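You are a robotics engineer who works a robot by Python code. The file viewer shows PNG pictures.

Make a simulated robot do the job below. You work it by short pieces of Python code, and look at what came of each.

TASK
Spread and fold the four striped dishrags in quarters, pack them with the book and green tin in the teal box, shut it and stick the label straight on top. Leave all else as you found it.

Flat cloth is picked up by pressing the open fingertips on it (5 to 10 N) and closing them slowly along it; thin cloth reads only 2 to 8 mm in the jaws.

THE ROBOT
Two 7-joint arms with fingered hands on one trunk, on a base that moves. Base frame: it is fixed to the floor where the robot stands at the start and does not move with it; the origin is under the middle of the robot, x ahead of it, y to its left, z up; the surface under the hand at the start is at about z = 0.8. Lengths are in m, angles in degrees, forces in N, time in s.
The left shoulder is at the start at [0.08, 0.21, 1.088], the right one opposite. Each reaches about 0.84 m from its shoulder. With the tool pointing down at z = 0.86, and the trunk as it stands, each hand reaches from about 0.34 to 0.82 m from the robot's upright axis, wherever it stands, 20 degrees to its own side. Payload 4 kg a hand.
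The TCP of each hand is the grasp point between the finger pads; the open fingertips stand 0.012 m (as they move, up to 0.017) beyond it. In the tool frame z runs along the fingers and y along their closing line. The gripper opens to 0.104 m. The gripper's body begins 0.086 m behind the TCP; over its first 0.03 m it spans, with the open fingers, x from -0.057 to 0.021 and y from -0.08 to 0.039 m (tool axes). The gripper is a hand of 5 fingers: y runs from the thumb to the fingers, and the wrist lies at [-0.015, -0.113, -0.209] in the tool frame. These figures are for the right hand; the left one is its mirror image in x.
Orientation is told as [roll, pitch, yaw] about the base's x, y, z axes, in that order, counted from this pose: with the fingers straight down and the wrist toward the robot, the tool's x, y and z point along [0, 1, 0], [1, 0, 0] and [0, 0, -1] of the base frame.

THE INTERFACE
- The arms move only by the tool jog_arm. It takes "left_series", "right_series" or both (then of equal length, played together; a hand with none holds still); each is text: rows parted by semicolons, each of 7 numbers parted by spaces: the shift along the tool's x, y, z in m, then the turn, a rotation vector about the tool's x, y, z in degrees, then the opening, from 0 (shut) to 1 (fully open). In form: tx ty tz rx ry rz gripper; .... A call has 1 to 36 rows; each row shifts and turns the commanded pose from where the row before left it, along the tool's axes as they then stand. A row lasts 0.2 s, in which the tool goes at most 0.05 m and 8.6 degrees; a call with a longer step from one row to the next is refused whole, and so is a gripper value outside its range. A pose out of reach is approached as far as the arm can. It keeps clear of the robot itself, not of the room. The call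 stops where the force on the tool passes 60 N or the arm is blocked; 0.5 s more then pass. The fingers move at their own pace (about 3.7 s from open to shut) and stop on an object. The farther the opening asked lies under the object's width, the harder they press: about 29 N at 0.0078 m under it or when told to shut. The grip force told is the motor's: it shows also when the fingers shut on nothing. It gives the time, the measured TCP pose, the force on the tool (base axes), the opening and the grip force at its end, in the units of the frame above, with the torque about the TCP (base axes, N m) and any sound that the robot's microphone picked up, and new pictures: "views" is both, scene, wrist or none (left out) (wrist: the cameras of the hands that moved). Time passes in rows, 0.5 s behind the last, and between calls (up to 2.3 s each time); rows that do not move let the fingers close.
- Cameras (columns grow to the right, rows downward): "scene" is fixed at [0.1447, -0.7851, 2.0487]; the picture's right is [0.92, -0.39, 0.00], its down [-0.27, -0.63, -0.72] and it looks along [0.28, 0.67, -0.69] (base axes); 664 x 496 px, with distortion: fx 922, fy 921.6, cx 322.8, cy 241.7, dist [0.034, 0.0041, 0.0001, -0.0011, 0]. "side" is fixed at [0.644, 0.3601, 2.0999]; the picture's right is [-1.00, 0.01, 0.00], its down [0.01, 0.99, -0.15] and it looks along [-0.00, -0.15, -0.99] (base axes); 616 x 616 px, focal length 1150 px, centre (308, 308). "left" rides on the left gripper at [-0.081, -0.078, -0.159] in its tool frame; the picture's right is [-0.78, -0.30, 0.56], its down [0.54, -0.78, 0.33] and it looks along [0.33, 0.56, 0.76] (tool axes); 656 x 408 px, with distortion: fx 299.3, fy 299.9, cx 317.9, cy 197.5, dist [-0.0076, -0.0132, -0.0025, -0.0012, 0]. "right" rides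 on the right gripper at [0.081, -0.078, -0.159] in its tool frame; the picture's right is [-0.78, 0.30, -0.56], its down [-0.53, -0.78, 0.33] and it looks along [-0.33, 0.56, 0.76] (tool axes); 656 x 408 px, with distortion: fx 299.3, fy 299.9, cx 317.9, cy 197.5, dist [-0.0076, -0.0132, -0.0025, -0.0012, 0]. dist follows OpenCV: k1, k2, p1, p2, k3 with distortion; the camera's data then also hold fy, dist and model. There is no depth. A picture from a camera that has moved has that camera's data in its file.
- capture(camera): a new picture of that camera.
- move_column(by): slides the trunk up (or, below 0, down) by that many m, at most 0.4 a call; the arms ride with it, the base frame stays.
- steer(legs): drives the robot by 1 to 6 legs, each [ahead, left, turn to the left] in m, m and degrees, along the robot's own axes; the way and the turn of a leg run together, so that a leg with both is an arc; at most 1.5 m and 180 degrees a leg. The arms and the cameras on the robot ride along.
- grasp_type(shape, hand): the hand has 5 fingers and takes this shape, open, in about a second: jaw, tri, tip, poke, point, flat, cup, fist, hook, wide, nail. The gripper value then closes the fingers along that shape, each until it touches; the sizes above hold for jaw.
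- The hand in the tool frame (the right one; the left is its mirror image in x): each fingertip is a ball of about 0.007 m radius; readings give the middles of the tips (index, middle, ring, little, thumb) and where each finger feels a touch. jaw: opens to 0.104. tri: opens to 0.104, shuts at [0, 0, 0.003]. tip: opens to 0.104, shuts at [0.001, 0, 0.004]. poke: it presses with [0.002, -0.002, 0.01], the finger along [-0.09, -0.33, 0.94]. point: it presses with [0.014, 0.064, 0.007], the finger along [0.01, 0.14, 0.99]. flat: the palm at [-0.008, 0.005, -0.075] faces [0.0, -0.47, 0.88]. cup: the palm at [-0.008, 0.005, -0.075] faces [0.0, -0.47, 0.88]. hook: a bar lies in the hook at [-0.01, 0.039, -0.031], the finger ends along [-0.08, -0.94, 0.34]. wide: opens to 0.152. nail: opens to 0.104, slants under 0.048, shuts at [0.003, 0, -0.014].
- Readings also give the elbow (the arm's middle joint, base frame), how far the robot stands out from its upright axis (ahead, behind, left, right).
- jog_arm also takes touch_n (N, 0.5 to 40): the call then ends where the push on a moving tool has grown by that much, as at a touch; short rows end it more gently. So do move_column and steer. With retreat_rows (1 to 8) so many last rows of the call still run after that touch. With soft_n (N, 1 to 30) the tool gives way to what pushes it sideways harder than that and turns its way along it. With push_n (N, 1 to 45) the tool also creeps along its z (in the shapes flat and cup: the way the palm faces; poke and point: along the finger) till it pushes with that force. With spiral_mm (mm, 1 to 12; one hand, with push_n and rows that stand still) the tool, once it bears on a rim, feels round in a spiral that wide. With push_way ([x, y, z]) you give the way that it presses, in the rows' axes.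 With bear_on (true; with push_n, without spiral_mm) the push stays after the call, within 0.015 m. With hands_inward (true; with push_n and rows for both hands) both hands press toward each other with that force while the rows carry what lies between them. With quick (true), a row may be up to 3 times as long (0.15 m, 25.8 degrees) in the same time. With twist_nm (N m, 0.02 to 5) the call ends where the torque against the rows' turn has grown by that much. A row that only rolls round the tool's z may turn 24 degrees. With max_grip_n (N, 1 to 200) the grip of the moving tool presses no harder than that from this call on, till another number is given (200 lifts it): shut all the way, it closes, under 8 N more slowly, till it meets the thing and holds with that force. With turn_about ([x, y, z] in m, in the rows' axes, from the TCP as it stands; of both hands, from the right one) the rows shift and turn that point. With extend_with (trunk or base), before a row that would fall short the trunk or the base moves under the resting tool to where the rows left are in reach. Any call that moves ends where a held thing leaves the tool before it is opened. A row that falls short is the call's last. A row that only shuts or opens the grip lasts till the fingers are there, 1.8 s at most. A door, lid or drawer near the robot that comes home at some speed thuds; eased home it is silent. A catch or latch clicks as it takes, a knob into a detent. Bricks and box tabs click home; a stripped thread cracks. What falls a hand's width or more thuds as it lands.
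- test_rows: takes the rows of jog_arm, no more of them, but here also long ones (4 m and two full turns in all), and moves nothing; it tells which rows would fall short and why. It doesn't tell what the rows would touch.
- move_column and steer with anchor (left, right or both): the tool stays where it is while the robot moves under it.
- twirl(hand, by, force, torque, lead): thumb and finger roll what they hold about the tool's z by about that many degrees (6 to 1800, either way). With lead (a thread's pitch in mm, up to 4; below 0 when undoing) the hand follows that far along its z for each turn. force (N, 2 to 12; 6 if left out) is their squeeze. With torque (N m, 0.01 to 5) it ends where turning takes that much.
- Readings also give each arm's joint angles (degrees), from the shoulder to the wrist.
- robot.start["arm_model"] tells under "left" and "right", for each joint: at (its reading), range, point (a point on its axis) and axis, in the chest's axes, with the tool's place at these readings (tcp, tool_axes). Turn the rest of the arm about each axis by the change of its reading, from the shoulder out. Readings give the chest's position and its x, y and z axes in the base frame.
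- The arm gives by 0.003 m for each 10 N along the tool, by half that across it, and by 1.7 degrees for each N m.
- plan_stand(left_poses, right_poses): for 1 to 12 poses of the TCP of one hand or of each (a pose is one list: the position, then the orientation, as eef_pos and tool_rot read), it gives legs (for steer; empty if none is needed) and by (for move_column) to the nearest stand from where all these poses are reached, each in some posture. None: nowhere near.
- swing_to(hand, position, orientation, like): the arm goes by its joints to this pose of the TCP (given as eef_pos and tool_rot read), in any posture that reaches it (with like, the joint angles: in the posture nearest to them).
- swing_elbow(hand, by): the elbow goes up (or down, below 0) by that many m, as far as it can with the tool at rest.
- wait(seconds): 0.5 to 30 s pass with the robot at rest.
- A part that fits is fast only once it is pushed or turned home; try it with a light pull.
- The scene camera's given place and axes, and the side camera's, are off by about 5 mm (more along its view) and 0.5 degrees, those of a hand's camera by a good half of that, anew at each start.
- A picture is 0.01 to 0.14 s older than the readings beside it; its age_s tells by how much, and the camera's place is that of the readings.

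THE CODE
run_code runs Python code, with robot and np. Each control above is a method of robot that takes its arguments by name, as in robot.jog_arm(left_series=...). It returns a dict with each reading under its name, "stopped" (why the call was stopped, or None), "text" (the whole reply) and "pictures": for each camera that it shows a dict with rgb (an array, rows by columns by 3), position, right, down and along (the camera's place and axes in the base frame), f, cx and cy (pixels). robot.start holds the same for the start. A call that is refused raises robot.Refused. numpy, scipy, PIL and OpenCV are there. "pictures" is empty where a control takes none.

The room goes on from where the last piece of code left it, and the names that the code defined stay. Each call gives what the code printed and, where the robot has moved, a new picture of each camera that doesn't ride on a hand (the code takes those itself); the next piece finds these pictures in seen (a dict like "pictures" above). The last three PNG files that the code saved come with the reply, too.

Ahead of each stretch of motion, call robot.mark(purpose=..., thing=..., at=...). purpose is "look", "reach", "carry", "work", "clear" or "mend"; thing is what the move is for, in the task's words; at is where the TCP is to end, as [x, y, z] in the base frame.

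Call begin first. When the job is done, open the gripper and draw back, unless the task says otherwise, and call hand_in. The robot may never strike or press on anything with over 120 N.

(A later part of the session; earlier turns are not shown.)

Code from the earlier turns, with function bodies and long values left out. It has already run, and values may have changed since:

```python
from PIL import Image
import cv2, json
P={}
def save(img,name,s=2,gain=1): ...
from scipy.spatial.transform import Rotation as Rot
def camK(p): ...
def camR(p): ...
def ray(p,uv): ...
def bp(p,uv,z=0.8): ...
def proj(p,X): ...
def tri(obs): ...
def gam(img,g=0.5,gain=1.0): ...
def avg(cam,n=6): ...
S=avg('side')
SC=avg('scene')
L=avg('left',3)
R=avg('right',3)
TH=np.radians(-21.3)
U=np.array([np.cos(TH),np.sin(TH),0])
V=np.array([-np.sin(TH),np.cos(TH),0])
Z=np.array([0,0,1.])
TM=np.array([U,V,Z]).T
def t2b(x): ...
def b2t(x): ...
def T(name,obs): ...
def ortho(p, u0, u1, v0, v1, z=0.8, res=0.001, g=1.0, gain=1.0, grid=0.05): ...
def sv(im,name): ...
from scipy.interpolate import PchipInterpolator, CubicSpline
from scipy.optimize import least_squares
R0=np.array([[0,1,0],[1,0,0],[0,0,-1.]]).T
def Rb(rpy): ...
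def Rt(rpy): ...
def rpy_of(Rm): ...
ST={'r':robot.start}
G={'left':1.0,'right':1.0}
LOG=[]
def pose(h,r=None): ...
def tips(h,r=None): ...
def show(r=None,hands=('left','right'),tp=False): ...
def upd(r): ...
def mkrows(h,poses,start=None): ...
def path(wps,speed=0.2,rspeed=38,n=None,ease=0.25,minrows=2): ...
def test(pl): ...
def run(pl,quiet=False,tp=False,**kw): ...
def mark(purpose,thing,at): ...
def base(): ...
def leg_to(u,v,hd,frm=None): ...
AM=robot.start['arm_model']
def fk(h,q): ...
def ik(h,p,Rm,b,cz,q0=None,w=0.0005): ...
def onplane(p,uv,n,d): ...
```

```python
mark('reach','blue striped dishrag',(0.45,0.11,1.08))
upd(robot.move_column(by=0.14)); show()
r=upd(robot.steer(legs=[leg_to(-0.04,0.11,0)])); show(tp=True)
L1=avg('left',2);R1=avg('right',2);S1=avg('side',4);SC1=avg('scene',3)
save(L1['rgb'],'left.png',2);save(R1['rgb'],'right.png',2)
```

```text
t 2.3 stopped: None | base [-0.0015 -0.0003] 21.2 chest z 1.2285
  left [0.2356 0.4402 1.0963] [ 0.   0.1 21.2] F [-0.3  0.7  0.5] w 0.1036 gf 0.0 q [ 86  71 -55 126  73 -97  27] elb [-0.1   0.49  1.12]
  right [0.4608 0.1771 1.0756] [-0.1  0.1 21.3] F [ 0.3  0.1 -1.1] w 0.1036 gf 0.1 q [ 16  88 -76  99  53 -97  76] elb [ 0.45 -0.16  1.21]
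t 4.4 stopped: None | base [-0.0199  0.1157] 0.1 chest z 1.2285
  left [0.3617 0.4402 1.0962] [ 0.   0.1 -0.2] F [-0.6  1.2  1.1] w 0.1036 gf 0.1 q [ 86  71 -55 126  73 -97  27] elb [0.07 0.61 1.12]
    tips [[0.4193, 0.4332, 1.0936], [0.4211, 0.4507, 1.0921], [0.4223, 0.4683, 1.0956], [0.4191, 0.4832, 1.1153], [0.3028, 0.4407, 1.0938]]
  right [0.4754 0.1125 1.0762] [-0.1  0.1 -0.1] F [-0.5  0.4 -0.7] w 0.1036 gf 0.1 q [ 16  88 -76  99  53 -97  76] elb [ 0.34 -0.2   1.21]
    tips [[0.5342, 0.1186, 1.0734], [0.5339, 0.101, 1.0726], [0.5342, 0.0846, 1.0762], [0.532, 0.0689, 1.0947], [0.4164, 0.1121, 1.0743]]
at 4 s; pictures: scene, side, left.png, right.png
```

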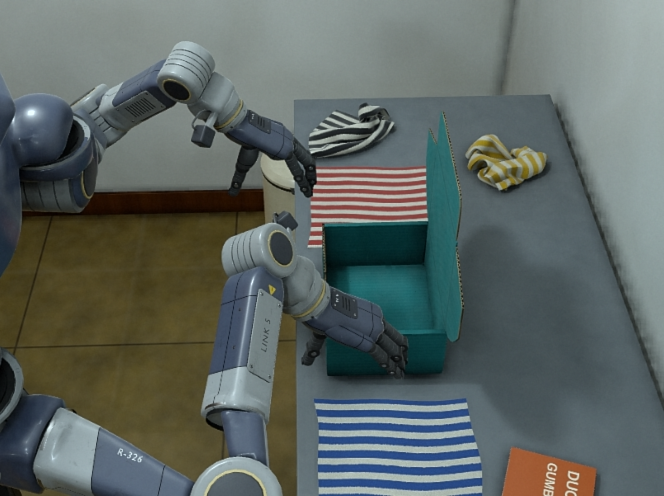

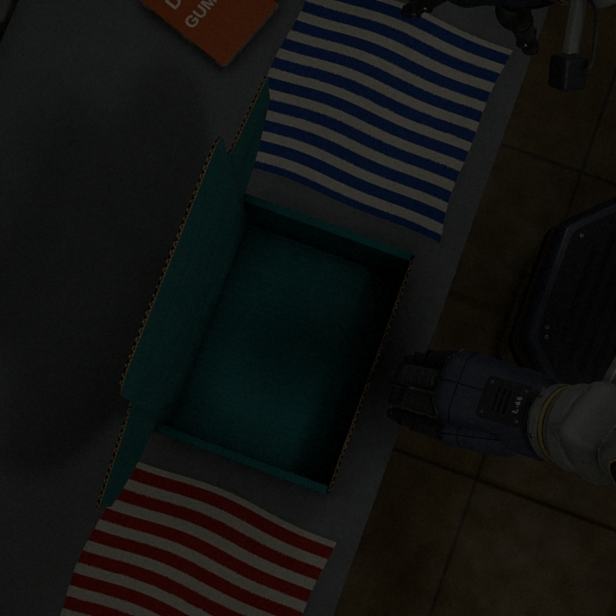

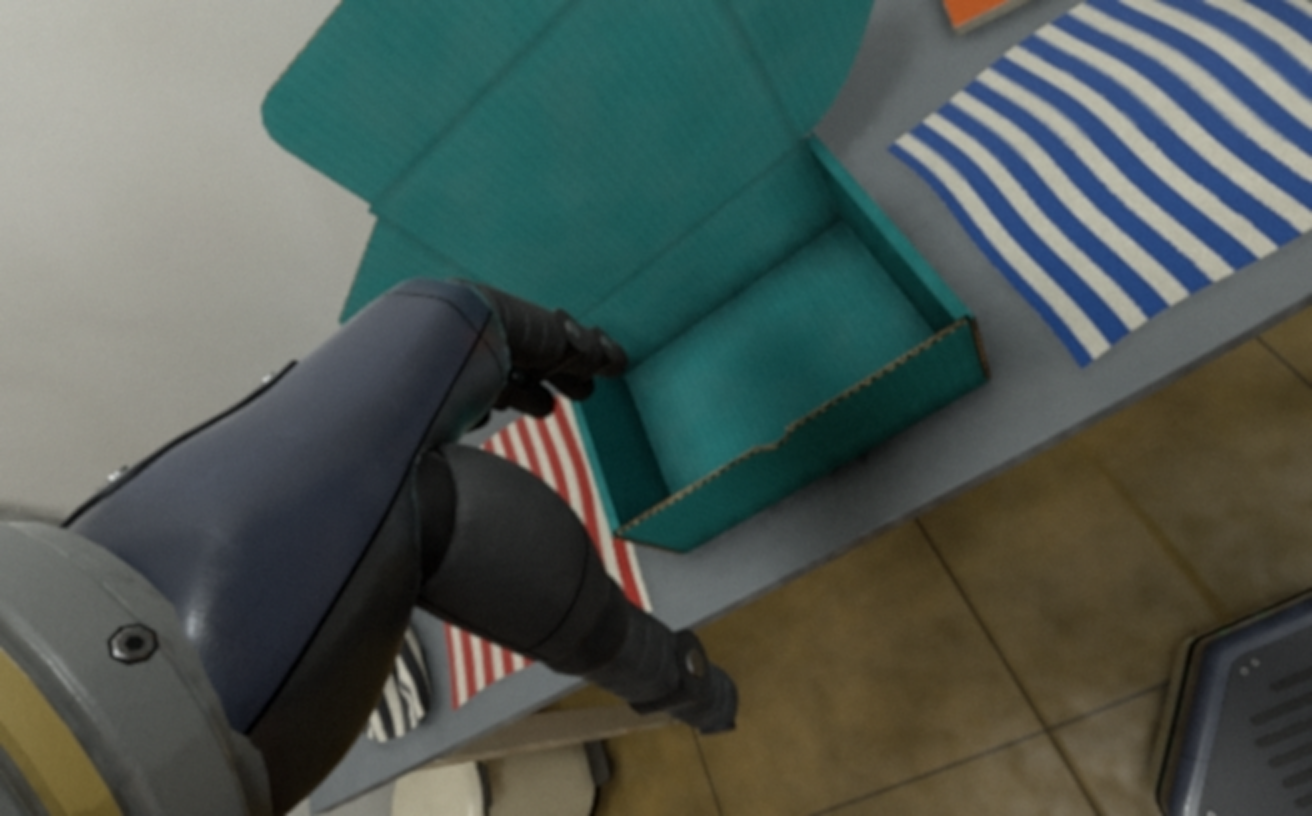

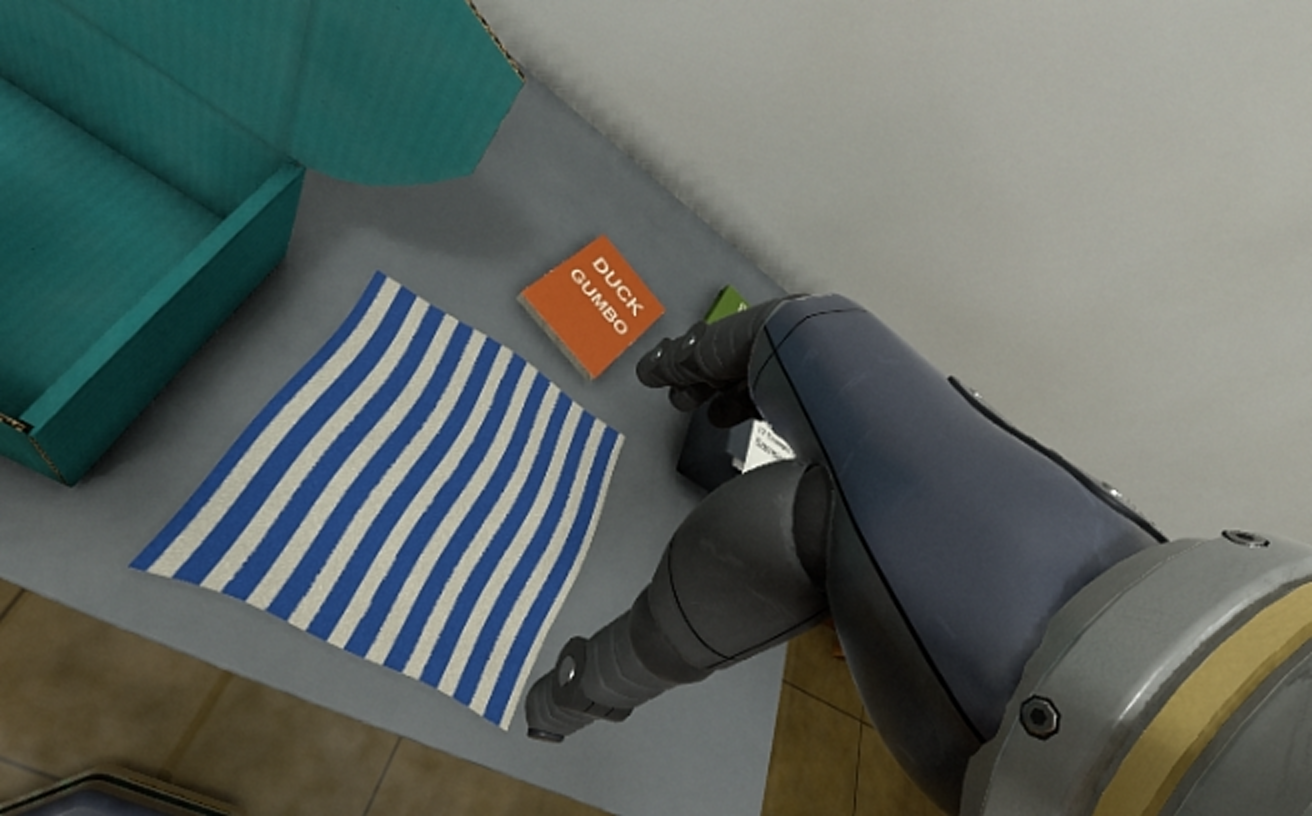

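```python
sv(ortho(R1,0.35,1.05,-0.45,0.45,res=0.0008),'o1.png')
sv(ortho(L1,0.35,1.05,0,0.9,res=0.0008),'o2.png')
def crop(p,x0,y0,x1,y1,s=6,g=1.0,gain=1.0,name='c.png',step=10):
    im=gam(p['rgb'],g,gain)[y0:y1,x0:x1]
    im=np.ascontiguousarray(cv2.resize(im,None,fx=s,fy=s,interpolation=cv2.INTER_CUBIC))
    for x in range((x0+step-1)//step*step,x1,step):
        c=int((x-x0+0.5)*s); cv2.line(im,(c,0),(c,8),(255,255,0),1)
        if x%(2*step)==0: cv2.putText(im,str(x),(c-12,20),0,0.4,(255,255,0),1)
    for y in range((y0+step-1)//step*step,y1,step):
        c=int((y-y0+0.5)*s); cv2.line(im,(0,c),(8,c),(255,255,0),1)
        if y%(2*step)==0: cv2.putText(im,str(y),(10,c+4),0,0.4,(255,255,0),1)
    if name: sv(im,name)
    return im
crop(R1,250,105,430,260,s=6,g=0.7)
```

```text
at 4 s; pictures: o1.png, o2.png, c.png
```

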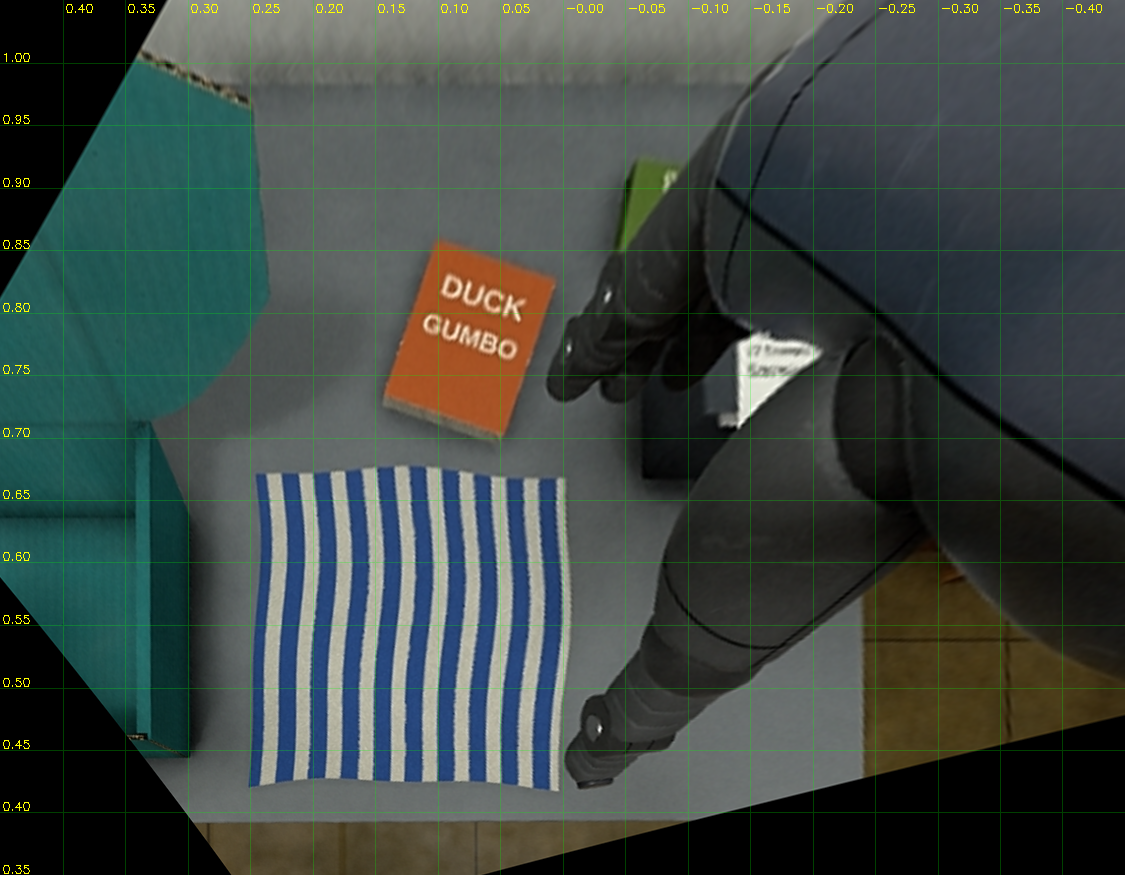

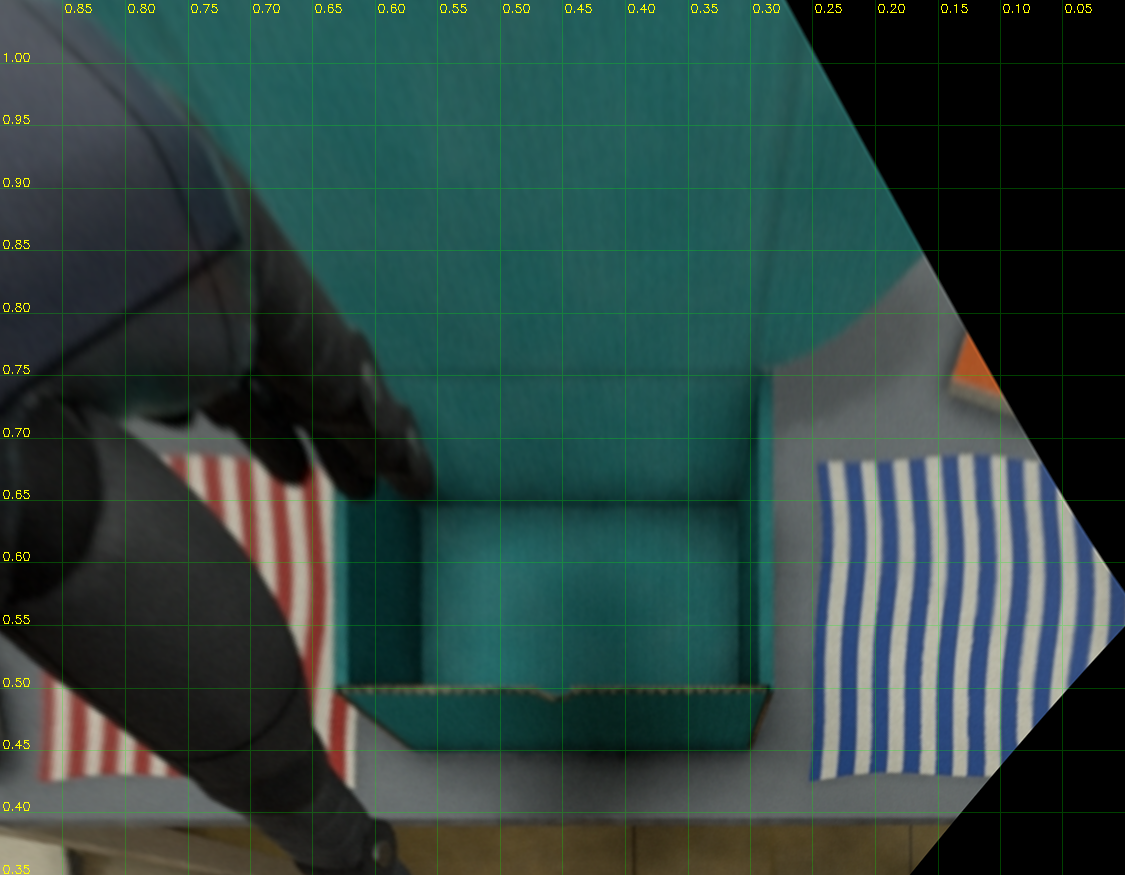

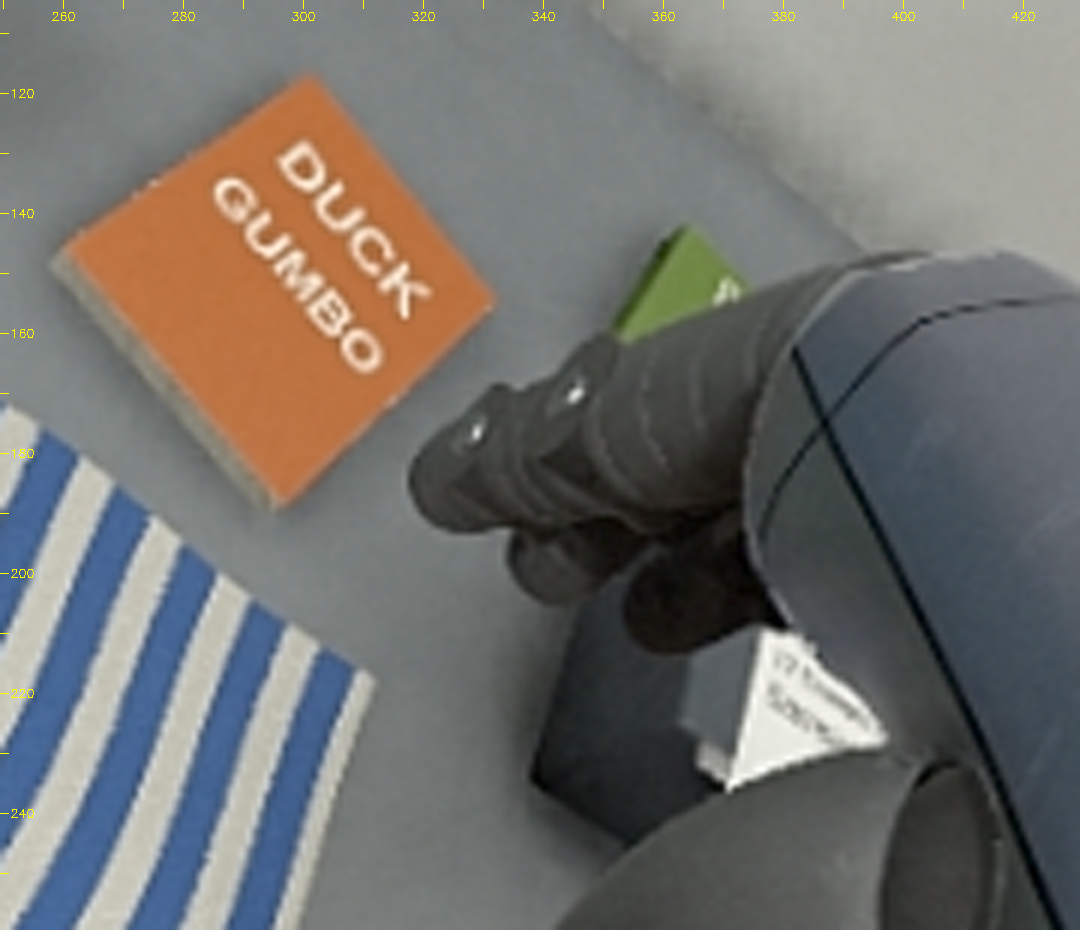

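```python
VIEWS={'L':('left',L),'L1':('left',L1),'R':('right',R),'R1':('right',R1),'S':('side',S1),'SC':('scene',SC1)}
OBS={
'bNL':{'L':(1135,131),'L1':(1085,367),'R':(306,493),'R1':(130,566),'S':(880,484),'SC':(629,799)},
'bFL':{'L1':(890,149),'R':(633,277),'R1':(378,270),'S':(508,337),'SC':(932,797)},
'bNR':{'R1':(506,730),'S':(1024,101)},
'rNL':{'L1':(455,709),'SC':(617,332)},
'rNR':{'L1':(652,610),'S':(673,1086),'SC':(616,494)},
'xFRt':{'S':(829,513),'R':(317,262),'L1':(975,316),'R1':(30,432)},
'xFLt':{'S':(657,988),'L':(520,212),'L1':(615,533),'SC':(645,448)},
'xBRt':{'S':(491,391),'R':(641,122),'R1':(305,168),'L1':(812,136)},
'xFRb':{'L':(1012,136),'R':(283,379),'L1':(990,377),'R1':(72,487)},
'xFLb':{'L':(612,287),'L1':(685,552)},
'xBRb':{'SC':(884,745),'R':(556,231)},
'bookNL':{'SC':(1023,896),'S':(447,131),'R1':(521,291)},
'bookFL':{'SC':(1192,936),'R1':(603,235)},
'bookNR':{'S':(556,10),'R1':(592,378)},
'tFL':{'L':(343,103),'SC':(1100,189)},
'lidL':{'L1':(370,209),'S':(258,806)},
}
ims=[]
for nm,o in OBS.items():
    row=[]
    for vn in VIEWS:
        t=np.zeros((120,120,3),np.uint8)
        if vn in o:
            p=VIEWS[vn][1]; uv=np.array(o[vn])/2-0.5
            M=np.array([[6,0,60-6*uv[0]],[0,6,60-6*uv[1]]],float)
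            t=cv2.warpAffine(gam(p['rgb'],0.6,2.5 if vn=='S' else 1),M,(120,120),flags=cv2.INTER_CUBIC)
            cv2.drawMarker(t,(60,60),(255,0,255),cv2.MARKER_CROSS,9,1); cv2.putText(t,nm+' '+vn,(2,12),0,0.4,(255,255,0),1)
        row.append(t)
    ims.append(np.hstack(row))
sv(np.hstack([np.vstack(ims[:8]),np.vstack(ims[8:])]),'c.png')
```

```text
at 4 s; pictures: c.png
```

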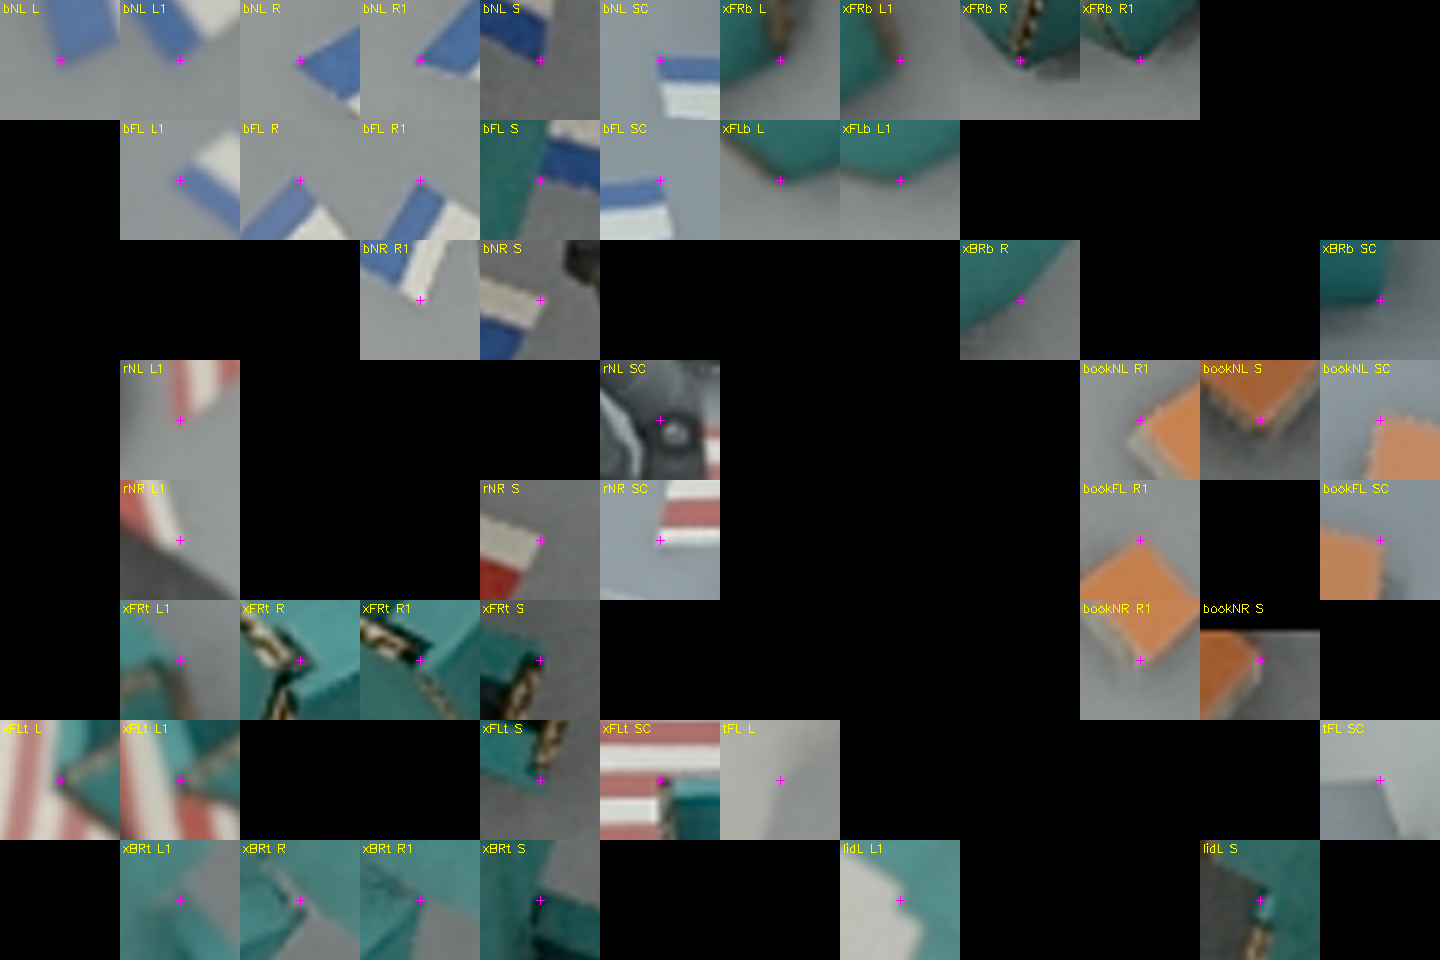

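```python
OBS['bFL'].pop('S'); OBS['xFRt']['L1']=(971,317); OBS['bFL']['L1']=(887,149)
CAMS=['left','right','side','scene']
CAL={c:np.zeros(6) for c in CAMS}
def cal(p,c,x=None):
    x=CAL[c] if x is None else x
    q=dict(p); M=camR(p); u_,_,v_=np.linalg.svd(M); M=u_@v_
    q['position']=np.array(p['position'])+x[:3]@M
    M2=Rot.from_rotvec(x[3:]).as_matrix()@M
    q['right'],q['down'],q['along']=M2; q['raw']={k:p[k] for k in ('position','right','down','along')}
    return q
ZP={'bNL':0.002,'bFL':0.002,'bNR':0.002,'rNL':0.002,'rNR':0.002,'xFRb':0.0,'xFLb':0.0,'xBRb':0.0,'tFL':0.0}
def ba(ztab=None):
    names=list(OBS)
    X0=np.array([tri([(VIEWS[v][1],np.array(uv)/2-0.5) for v,uv in OBS[n].items()])[0] for n in names])
    def f(x):
        cs={c:x[6*i:6*i+6] for i,c in enumerate(CAMS)}; zt=x[24]; X=x[25:].reshape(-1,3); res=[]
        cv={v:cal(p,c,cs[c]) for v,(c,p) in VIEWS.items()}
        for n,Xi in zip(names,X):
            for v,uv in OBS[n].items(): res+=list((proj(cv[v],Xi)[0]-(np.array(uv)/2-0.5))/0.6)
            if n in ZP: res.append((Xi[2]-zt-ZP[n])/0.001)
        for c in CAMS:
            s=(0.003,0.3) if c in('left','right') else (0.006,0.5)
            res+=list(cs[c][:3]/s[0])+list(np.degrees(cs[c][3:])/s[1])
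        res.append((zt-0.8)/0.005 if ztab is None else (zt-ztab)/0.0007)
        return np.array(res)
    s=least_squares(f,np.r_[np.zeros(24),0.8,X0.ravel()],loss='soft_l1',f_scale=2)
    for i,c in enumerate(CAMS): CAL[c]=s.x[6*i:6*i+6]; print(c,CAL[c][:3]*1000,np.degrees(CAL[c][3:]))
    print('zt',s.x[24],'rms',np.sqrt(np.mean(s.fun**2)))
    for n,Xi in zip(names,s.x[25:].reshape(-1,3)): print(n,b2t(Xi))
ba()
```

```text
left [ 0.5942  2.4231 -0.5482] [ 0.2488 -0.171  -0.2425]
right [-2.1259 -0.0079 -3.3043] [-0.1554 -0.1375  0.0358]
side [ 0.2645 -3.2165  1.7119] [ 0.0252 -0.2556 -0.3544]
scene [-2.8474 -4.9917  5.3703] [ 0.2369  0.4335 -0.0895]
zt 0.7997423068610433 rms 0.6913789245142721
bNL [0.4197 0.2531 0.8008]
bFL [0.671  0.2474 0.8006]
bNR [0.4173 0.0062 0.8017]
rNL [0.4202 0.8641 0.8017]
rNR [0.4145 0.6148 0.8022]
xFRt [0.4443 0.3022 0.9045]
xFLt [0.4437 0.5669 0.905 ]
xBRt [0.6361 0.3026 0.9042]
xFRb [0.4441 0.3014 0.8002]
xFLb [0.4461 0.5696 0.8001]
xBRb [0.6383 0.3012 0.8001]
bookNL [0.7289 0.1453 0.8079]
bookFL [0.8513 0.1052 0.8074]
bookNR [0.6951 0.0539 0.8103]
tFL [0.9888 1.1092 0.8001]
lidL [0.6376 0.5548 1.0948]
at 4 s; pictures: none, as the robot has not moved
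```

```python
def cap(c,n=1):
    return cal(avg(c,n),c)
pl=path({'left':[((0.41,0.255,0.99),(0,0,-8),0.6),((0.455,0.228,0.845),(0,0,-12),0.48)],
         'right':[((0.465,0.045,0.98),(0,0,8),0.6),((0.453,0.031,0.845),(0,0,12),0.48)]},speed=0.2)
test(pl)
mark('reach','blue striped dishrag',(0.455,0.228,0.815))
r=run(pl,tp=True)
print(r['left_fingertips'],r['right_fingertips'])
Lc=cap('left');Rc=cap('right')
save(Lc['rgb'],'left.png',1.5);save(Rc['rgb'],'right.png',1.5)
```

```text
TEST 13 rows: every row is in reach
left fingertips at the last pose, as now bent (base frame): [[0.551, 0.01, 0.843], [0.561, 0.023, 0.842], [0.571, 0.037, 0.846], [0.577, 0.051, 0.865], [0.456, 0.079, 0.844]]
right fingertips at the last pose, as now bent (base frame): [[0.49, -0.14, 0.843], [0.488, -0.156, 0.842], [0.486, -0.173, 0.846], [0.481, -0.188, 0.865], [0.374, -0.126, 0.844]]
t 8.3 stopped: None | base [-0.0199  0.1158] 0.1 chest z 1.2284
  left [0.4547 0.2273 0.8456] [  0.2   0.1 -12.2] F [-0.3  0.7  1.5] w 0.0504 gf 0.0 q [  52   53 -103  104   22  -64   52] elb [0.2  0.53 1.05]
    tips [[0.4834, 0.2145, 0.8412], [0.488, 0.2304, 0.8414], [0.4929, 0.2466, 0.845], [0.4976, 0.2618, 0.8582], [0.4222, 0.2338, 0.8422]]
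  right [0.4522 0.0297 0.8457] [ 0.   0.3 11.8] F [-0.1  0.3  0.5] w 0.0496 gf 0.0 q [  43   61 -108  103   24  -63   66] elb [ 0.24 -0.29  1.09]
    tips [[0.4815, 0.0417, 0.8423], [0.4852, 0.0251, 0.8411], [0.4892, 0.0094, 0.8449], [0.4953, -0.0046, 0.8573], [0.4195, 0.0231, 0.8432]]
  > left joints allow a turn about the tool's z of: [200.0, -130.0]
  > right joints allow a turn about the tool's z of: [130.0, -40.0]
[[-0.0064, 0.0308, 0.0043], [0.0101, 0.0319, 0.0042], [0.0269, 0.0333, 0.0006], [0.0428, 0.0346, -0.0125], [-0.0005, -0.0331, 0.0035]] [[0.0058, 0.0312, 0.0032], [-0.0112, 0.0314, 0.0044], [-0.0274, 0.0321, 0.0006], [-0.0424, 0.0351, -0.0118], [0.0002, -0.0334, 0.0027]]
at 8 s; pictures: scene, side, left.png, right.png
```

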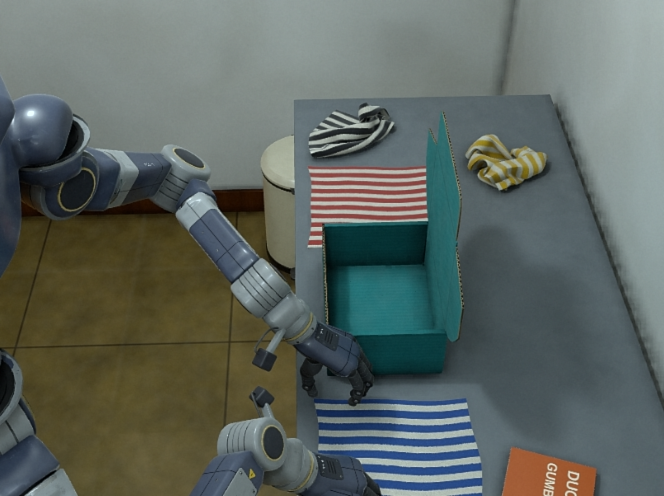

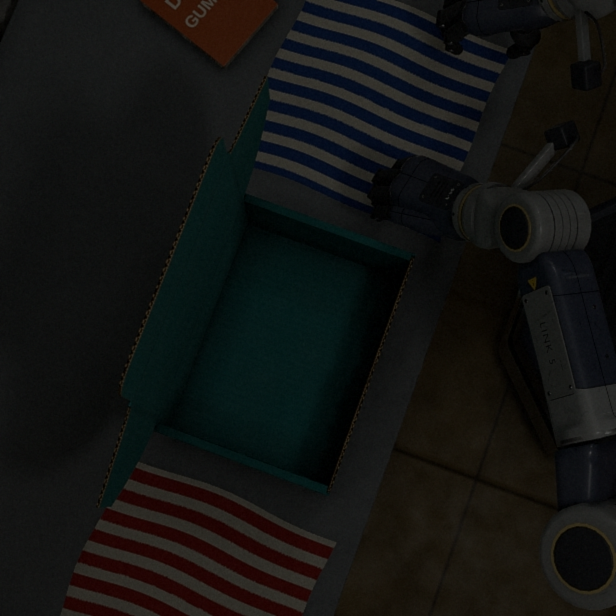

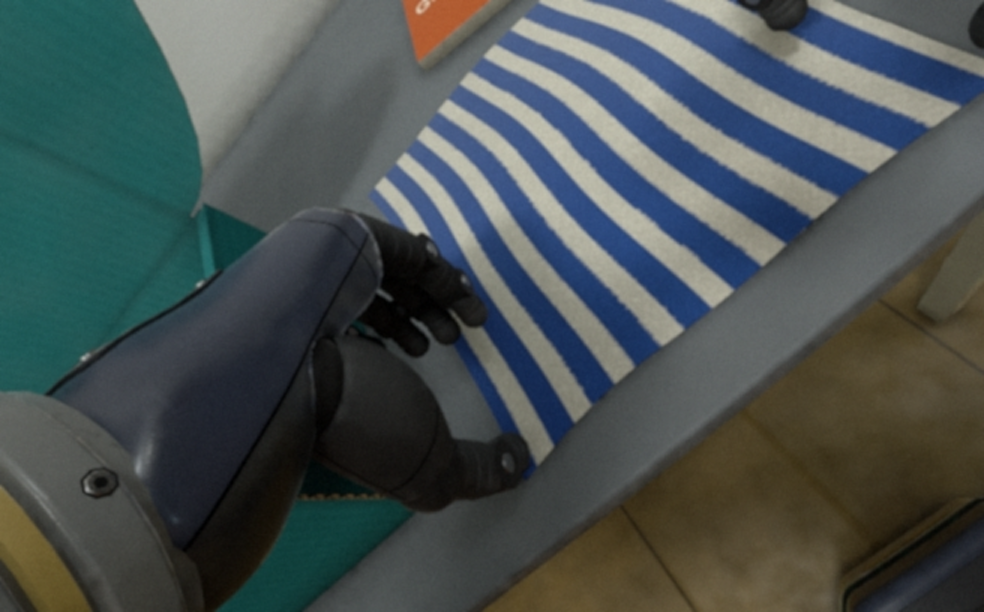

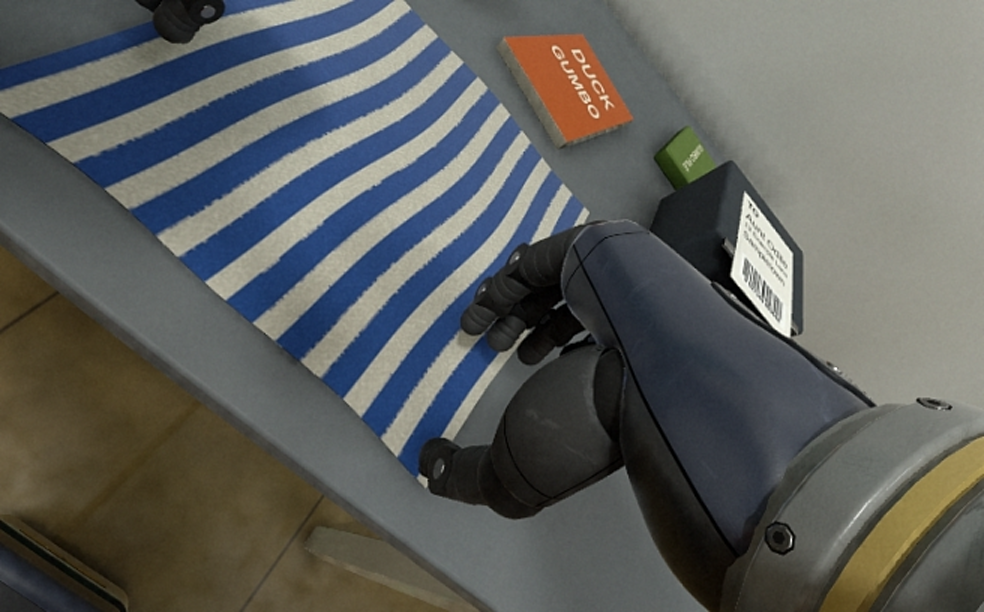

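```python
def orthot(p,u0,u1,v0,v1,z=0.802,res=0.0005,g=0.8,gain=1.0,grid=0.02,pts=None):
    im=ortho(p,u0,u1,v0,v1,z,res,g,gain,grid)
    if pts is None: pts=np.vstack([tips('left'),tips('right')])
    for x in pts:
        cv2.circle(im,(int((v1-x[1])/res),int((u1-x[0])/res)),max(2,int(0.007/res)),(255,0,255),1)
    return im
sv(np.vstack([orthot(Lc,0.38,0.56,-0.04,0.32,res=0.0004),orthot(Rc,0.38,0.56,-0.04,0.32,res=0.0004)]),'o1.png')
Rlabel=Rc
```

```text
at 8 s; pictures: o1.png
```

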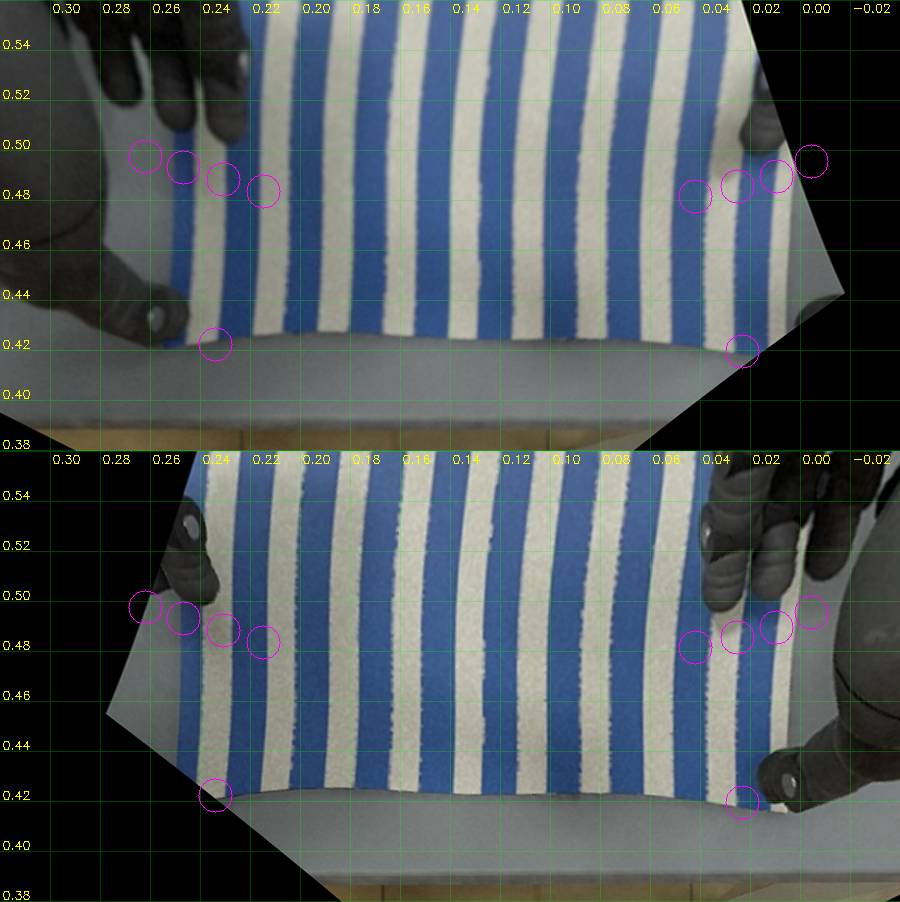

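```python
pl=path({'left':[((0.463,0.228,0.817),(0,0,-12),0.48)],'right':[((0.460,0.031,0.817),(0,0,12),0.48)]},speed=0.08)
run(pl)
def still(hs,gs):
    out={}
    for h in hs:
        out[h+'_series']='; '.join('0 0 0 0 0 0 %.4f'%g for g in gs); G[h]=gs[-1]
    return out
r=upd(robot.jog_arm(**still(['left','right'],[0.48]*5),push_n=7)); show(tp=True)
```

```text
t 9.4 stopped: None | base [-0.0199  0.1158] 0.1 chest z 1.2294
  left [0.4629 0.2274 0.8171] [ -0.1   0.  -11.9] F [-1.4  1.2  1.1] w 0.0504 gf 0.1 q [  52   50 -105   99   19  -59   52] elb [0.19 0.52 1.04]
  right [0.4597 0.0321 0.8167] [-0.1 -0.2 12.3] F [ 0.1 -1.6  1.2] w 0.0496 gf 0.1 q [  42   59 -110   98   20  -59   67] elb [ 0.24 -0.28  1.08]
  > left joints allow a turn about the tool's z of: [40.0, -90.0]
  > right joints allow a turn about the tool's z of: [140.0, -40.0]
t 10.6 stopped: None | base [-0.0199  0.1158] 0.1 chest z 1.2297
  left [0.4626 0.2269 0.8126] [ -0.1  -0.2 -11.9] F [-0.4  0.8  7.7] w 0.0507 gf 0.0 q [  52   49 -105   98   19  -58   52] elb [0.19 0.52 1.04]
    tips [[0.4914, 0.2143, 0.8084], [0.4964, 0.2316, 0.8099], [0.5007, 0.2464, 0.8121], [0.5052, 0.2617, 0.8251], [0.4301, 0.2333, 0.809]]
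  right [0.4605 0.0312 0.8123] [-0.2 -0.3 12.2] F [ 0.2 -1.6  6.6] w 0.0496 gf 0.0 q [  42   58 -110   97   20  -58   67] elb [ 0.24 -0.28  1.08]
    tips [[0.4898, 0.0435, 0.8092], [0.4936, 0.0269, 0.8081], [0.4977, 0.0112, 0.812], [0.5037, -0.0028, 0.8244], [0.4278, 0.0243, 0.8094]]
  > left_mean force: [-0.46, 1.17, 3.08]
  > right_mean force: [-0.45, -1.34, 1.95]
  > left joints allow a turn about the tool's z of: [40.0, -140.0]
  > right joints allow a turn about the tool's z of: [140.0, -40.0]
at 11 s; pictures: scene, side
```

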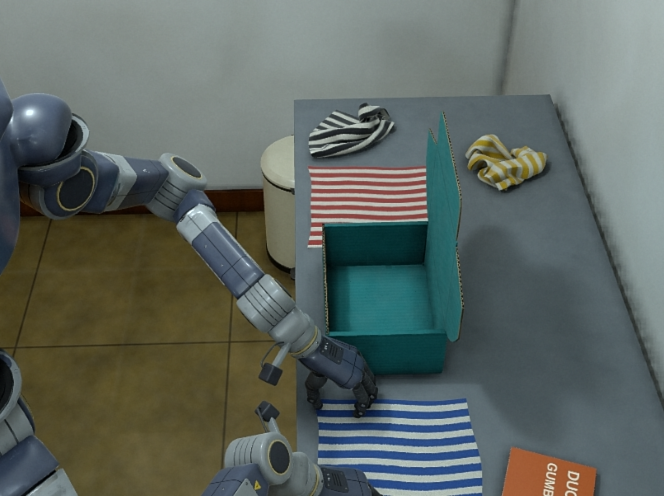

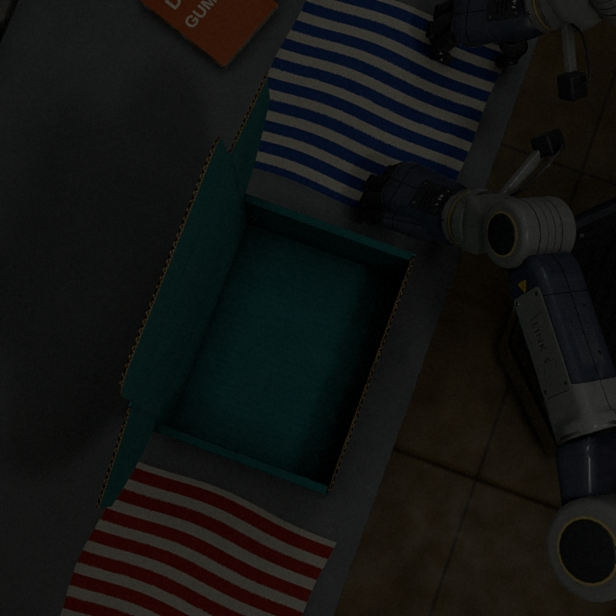

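```python
r=upd(robot.jog_arm(**still(['left','right'],list(np.linspace(0.48,0,11)[1:])+[0,0]),push_n=7)); show(tp=True)
print(r['text'])
def hands2(s=1.5,g=0.8):
    global Lc,Rc
    Lc=cap('left');Rc=cap('right')
    save(np.vstack([gam(Lc['rgb'],g),gam(Rc['rgb'],g)]),'hands.png',s)
hands2()
```

```text
t 11.8 stopped: stopped in row 2 (left hand): the held thing left the tool; the commanded pose is now the measured one | base [-0.0199  0.1158] 0.1 chest z 1.2294
  left [0.4635 0.2267 0.813 ] [ -0.2  -0.3 -12.1] F [-2.2  1.   3.6] w 0.0381 gf 0.2 q [  52   49 -105   98   19  -58   52] elb [0.19 0.52 1.04]
    tips [[0.4893, 0.2144, 0.809], [0.4913, 0.2319, 0.8086], [0.496, 0.2471, 0.8139], [0.5014, 0.2633, 0.8253], [0.4382, 0.233, 0.8094]]
  right [0.4616 0.0325 0.8127] [-0.1 -0.4 12.4] F [ 0.7 -0.2  1.5] w 0.0386 gf 0.2 q [  42   58 -110   97   20  -58   67] elb [ 0.24 -0.28  1.08]
    tips [[0.4878, 0.044, 0.8092], [0.4899, 0.0273, 0.8091], [0.4937, 0.0118, 0.8119], [0.4988, -0.0041, 0.8247], [0.4364, 0.0275, 0.8094]]
  > left_mean force: [-0.12, -0.34, 3.84]
  > right_mean force: [0.88, 0.18, 3.72]
  > left joints allow a turn about the tool's z of: [40.0, -140.0]
  > right joints allow a turn about the tool's z of: [140.0, -40.0]
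  > stopped in row 2 (left hand): the held thing left the tool; the commanded pose is now the measured one
time: 11.8
left_eef_pos: [0.5142, 0.0428, 0.813]
left_tool_rot: [-0.2, -0.3, -33.4]
left_contact_force: [-1.7, 1.7, 3.6]
left_mean force: [-0.12, -0.34, 3.84]
left_ft_torque: [-0.24, -0.1, -0.01]
left_grip_width: 0.0381
left_grip_force: 0.2
left_shape: jaw
left_fingertips: [[-0.0066, 0.0278, 0.0042], [0.011, 0.026, 0.0045], [0.0268, 0.0275, -0.0008], [0.0437, 0.0294, -0.0123], [0.0009, -0.0261, 0.0035]]
left_joint angles: [51.7, 49.4, -104.9, 98.5, 18.8, -58.4, 52.1]
left_elbow: [0.366, 0.414, 1.038]
right_eef_pos: [0.4419, -0.1374, 0.8127]
right_tool_rot: [-0.1, -0.4, -8.9]
right_contact_force: [0.6, -0.4, 1.5]
right_mean force: [0.88, 0.18, 3.72]
right_ft_torque: [0.06, -0.04, 0.13]
right_grip_width: 0.0386
right_grip_force: 0.2
right_shape: jaw
right_fingertips: [[0.0056, 0.028, 0.0037], [-0.0112, 0.0265, 0.0038], [-0.0271, 0.0269, 0.001], [-0.0437, 0.0285, -0.0117], [0.0005, -0.0257, 0.0031]]
right_joint angles: [41.9, 58.1, -109.9, 97.3, 20.0, -57.8, 66.6]
right_elbow: [0.122, -0.349, 1.077]
left joints allow a turn about the tool's z of: [40.0, -140.0]
right joints allow a turn about the tool's z of: [140.0, -40.0]
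trunk travel left (down, up): [-0.604, 0.236]
robot x, y, heading: [0.0235, 0.1151, -21.2]
stands out: [0.55, 0.27, 0.48, 0.46]
chest position: [0.0277, 0.1136, 1.2294]
chest axes: [[0.9309, -0.3653, -0.0021], [0.3653, 0.9309, -0.0001], [0.0019, -0.0007, 1.0]]
stopped in row 2 (left hand): the held thing left the tool; the commanded pose is now the measured one
at 12 s; pictures: scene, side, hands.png
```

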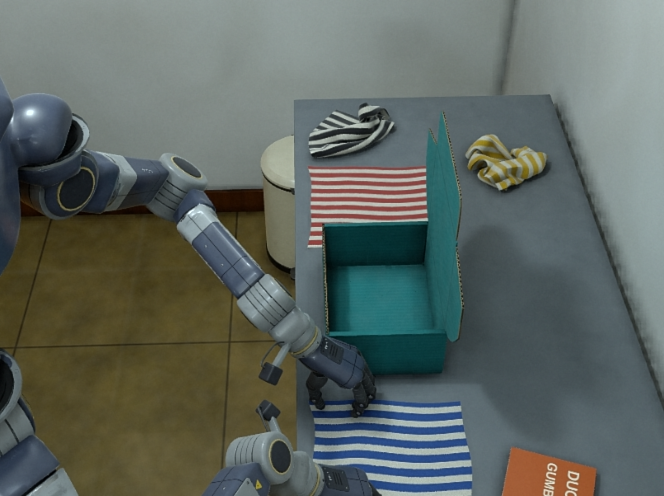

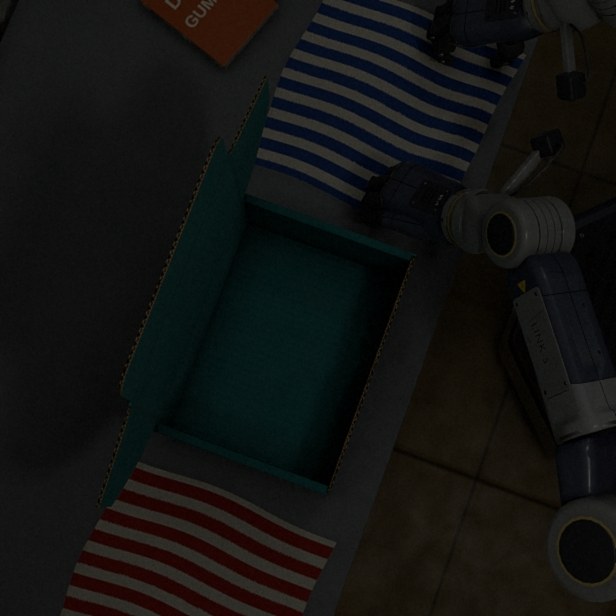

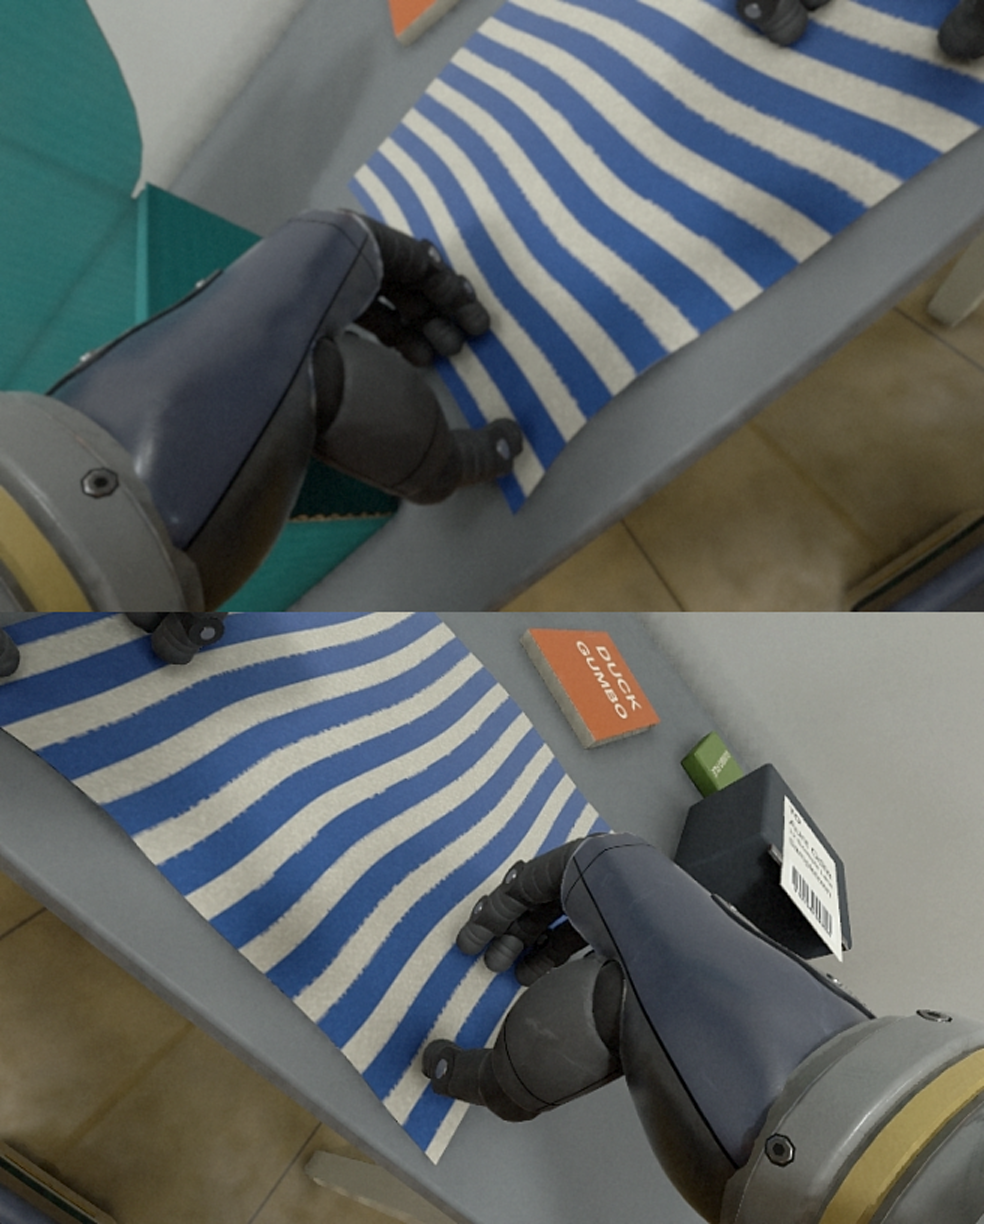

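```python
G['left']=G['right']=0.37
Sc=cap('side',4)
sv(np.vstack([orthot(Lc,0.36,0.70,-0.06,0.32,res=0.0006),orthot(Rc,0.36,0.70,-0.06,0.32,res=0.0006)]),'o1.png')
sv(np.hstack([orthot(cal(S1,'side'),0.36,0.70,-0.06,0.32,res=0.0006,g=0.6,gain=2.5),orthot(Sc,0.36,0.70,-0.06,0.32,res=0.0006,g=0.6,gain=2.5)]),'o2.png')
```

```text
at 12 s; pictures: o1.png, o2.png
```

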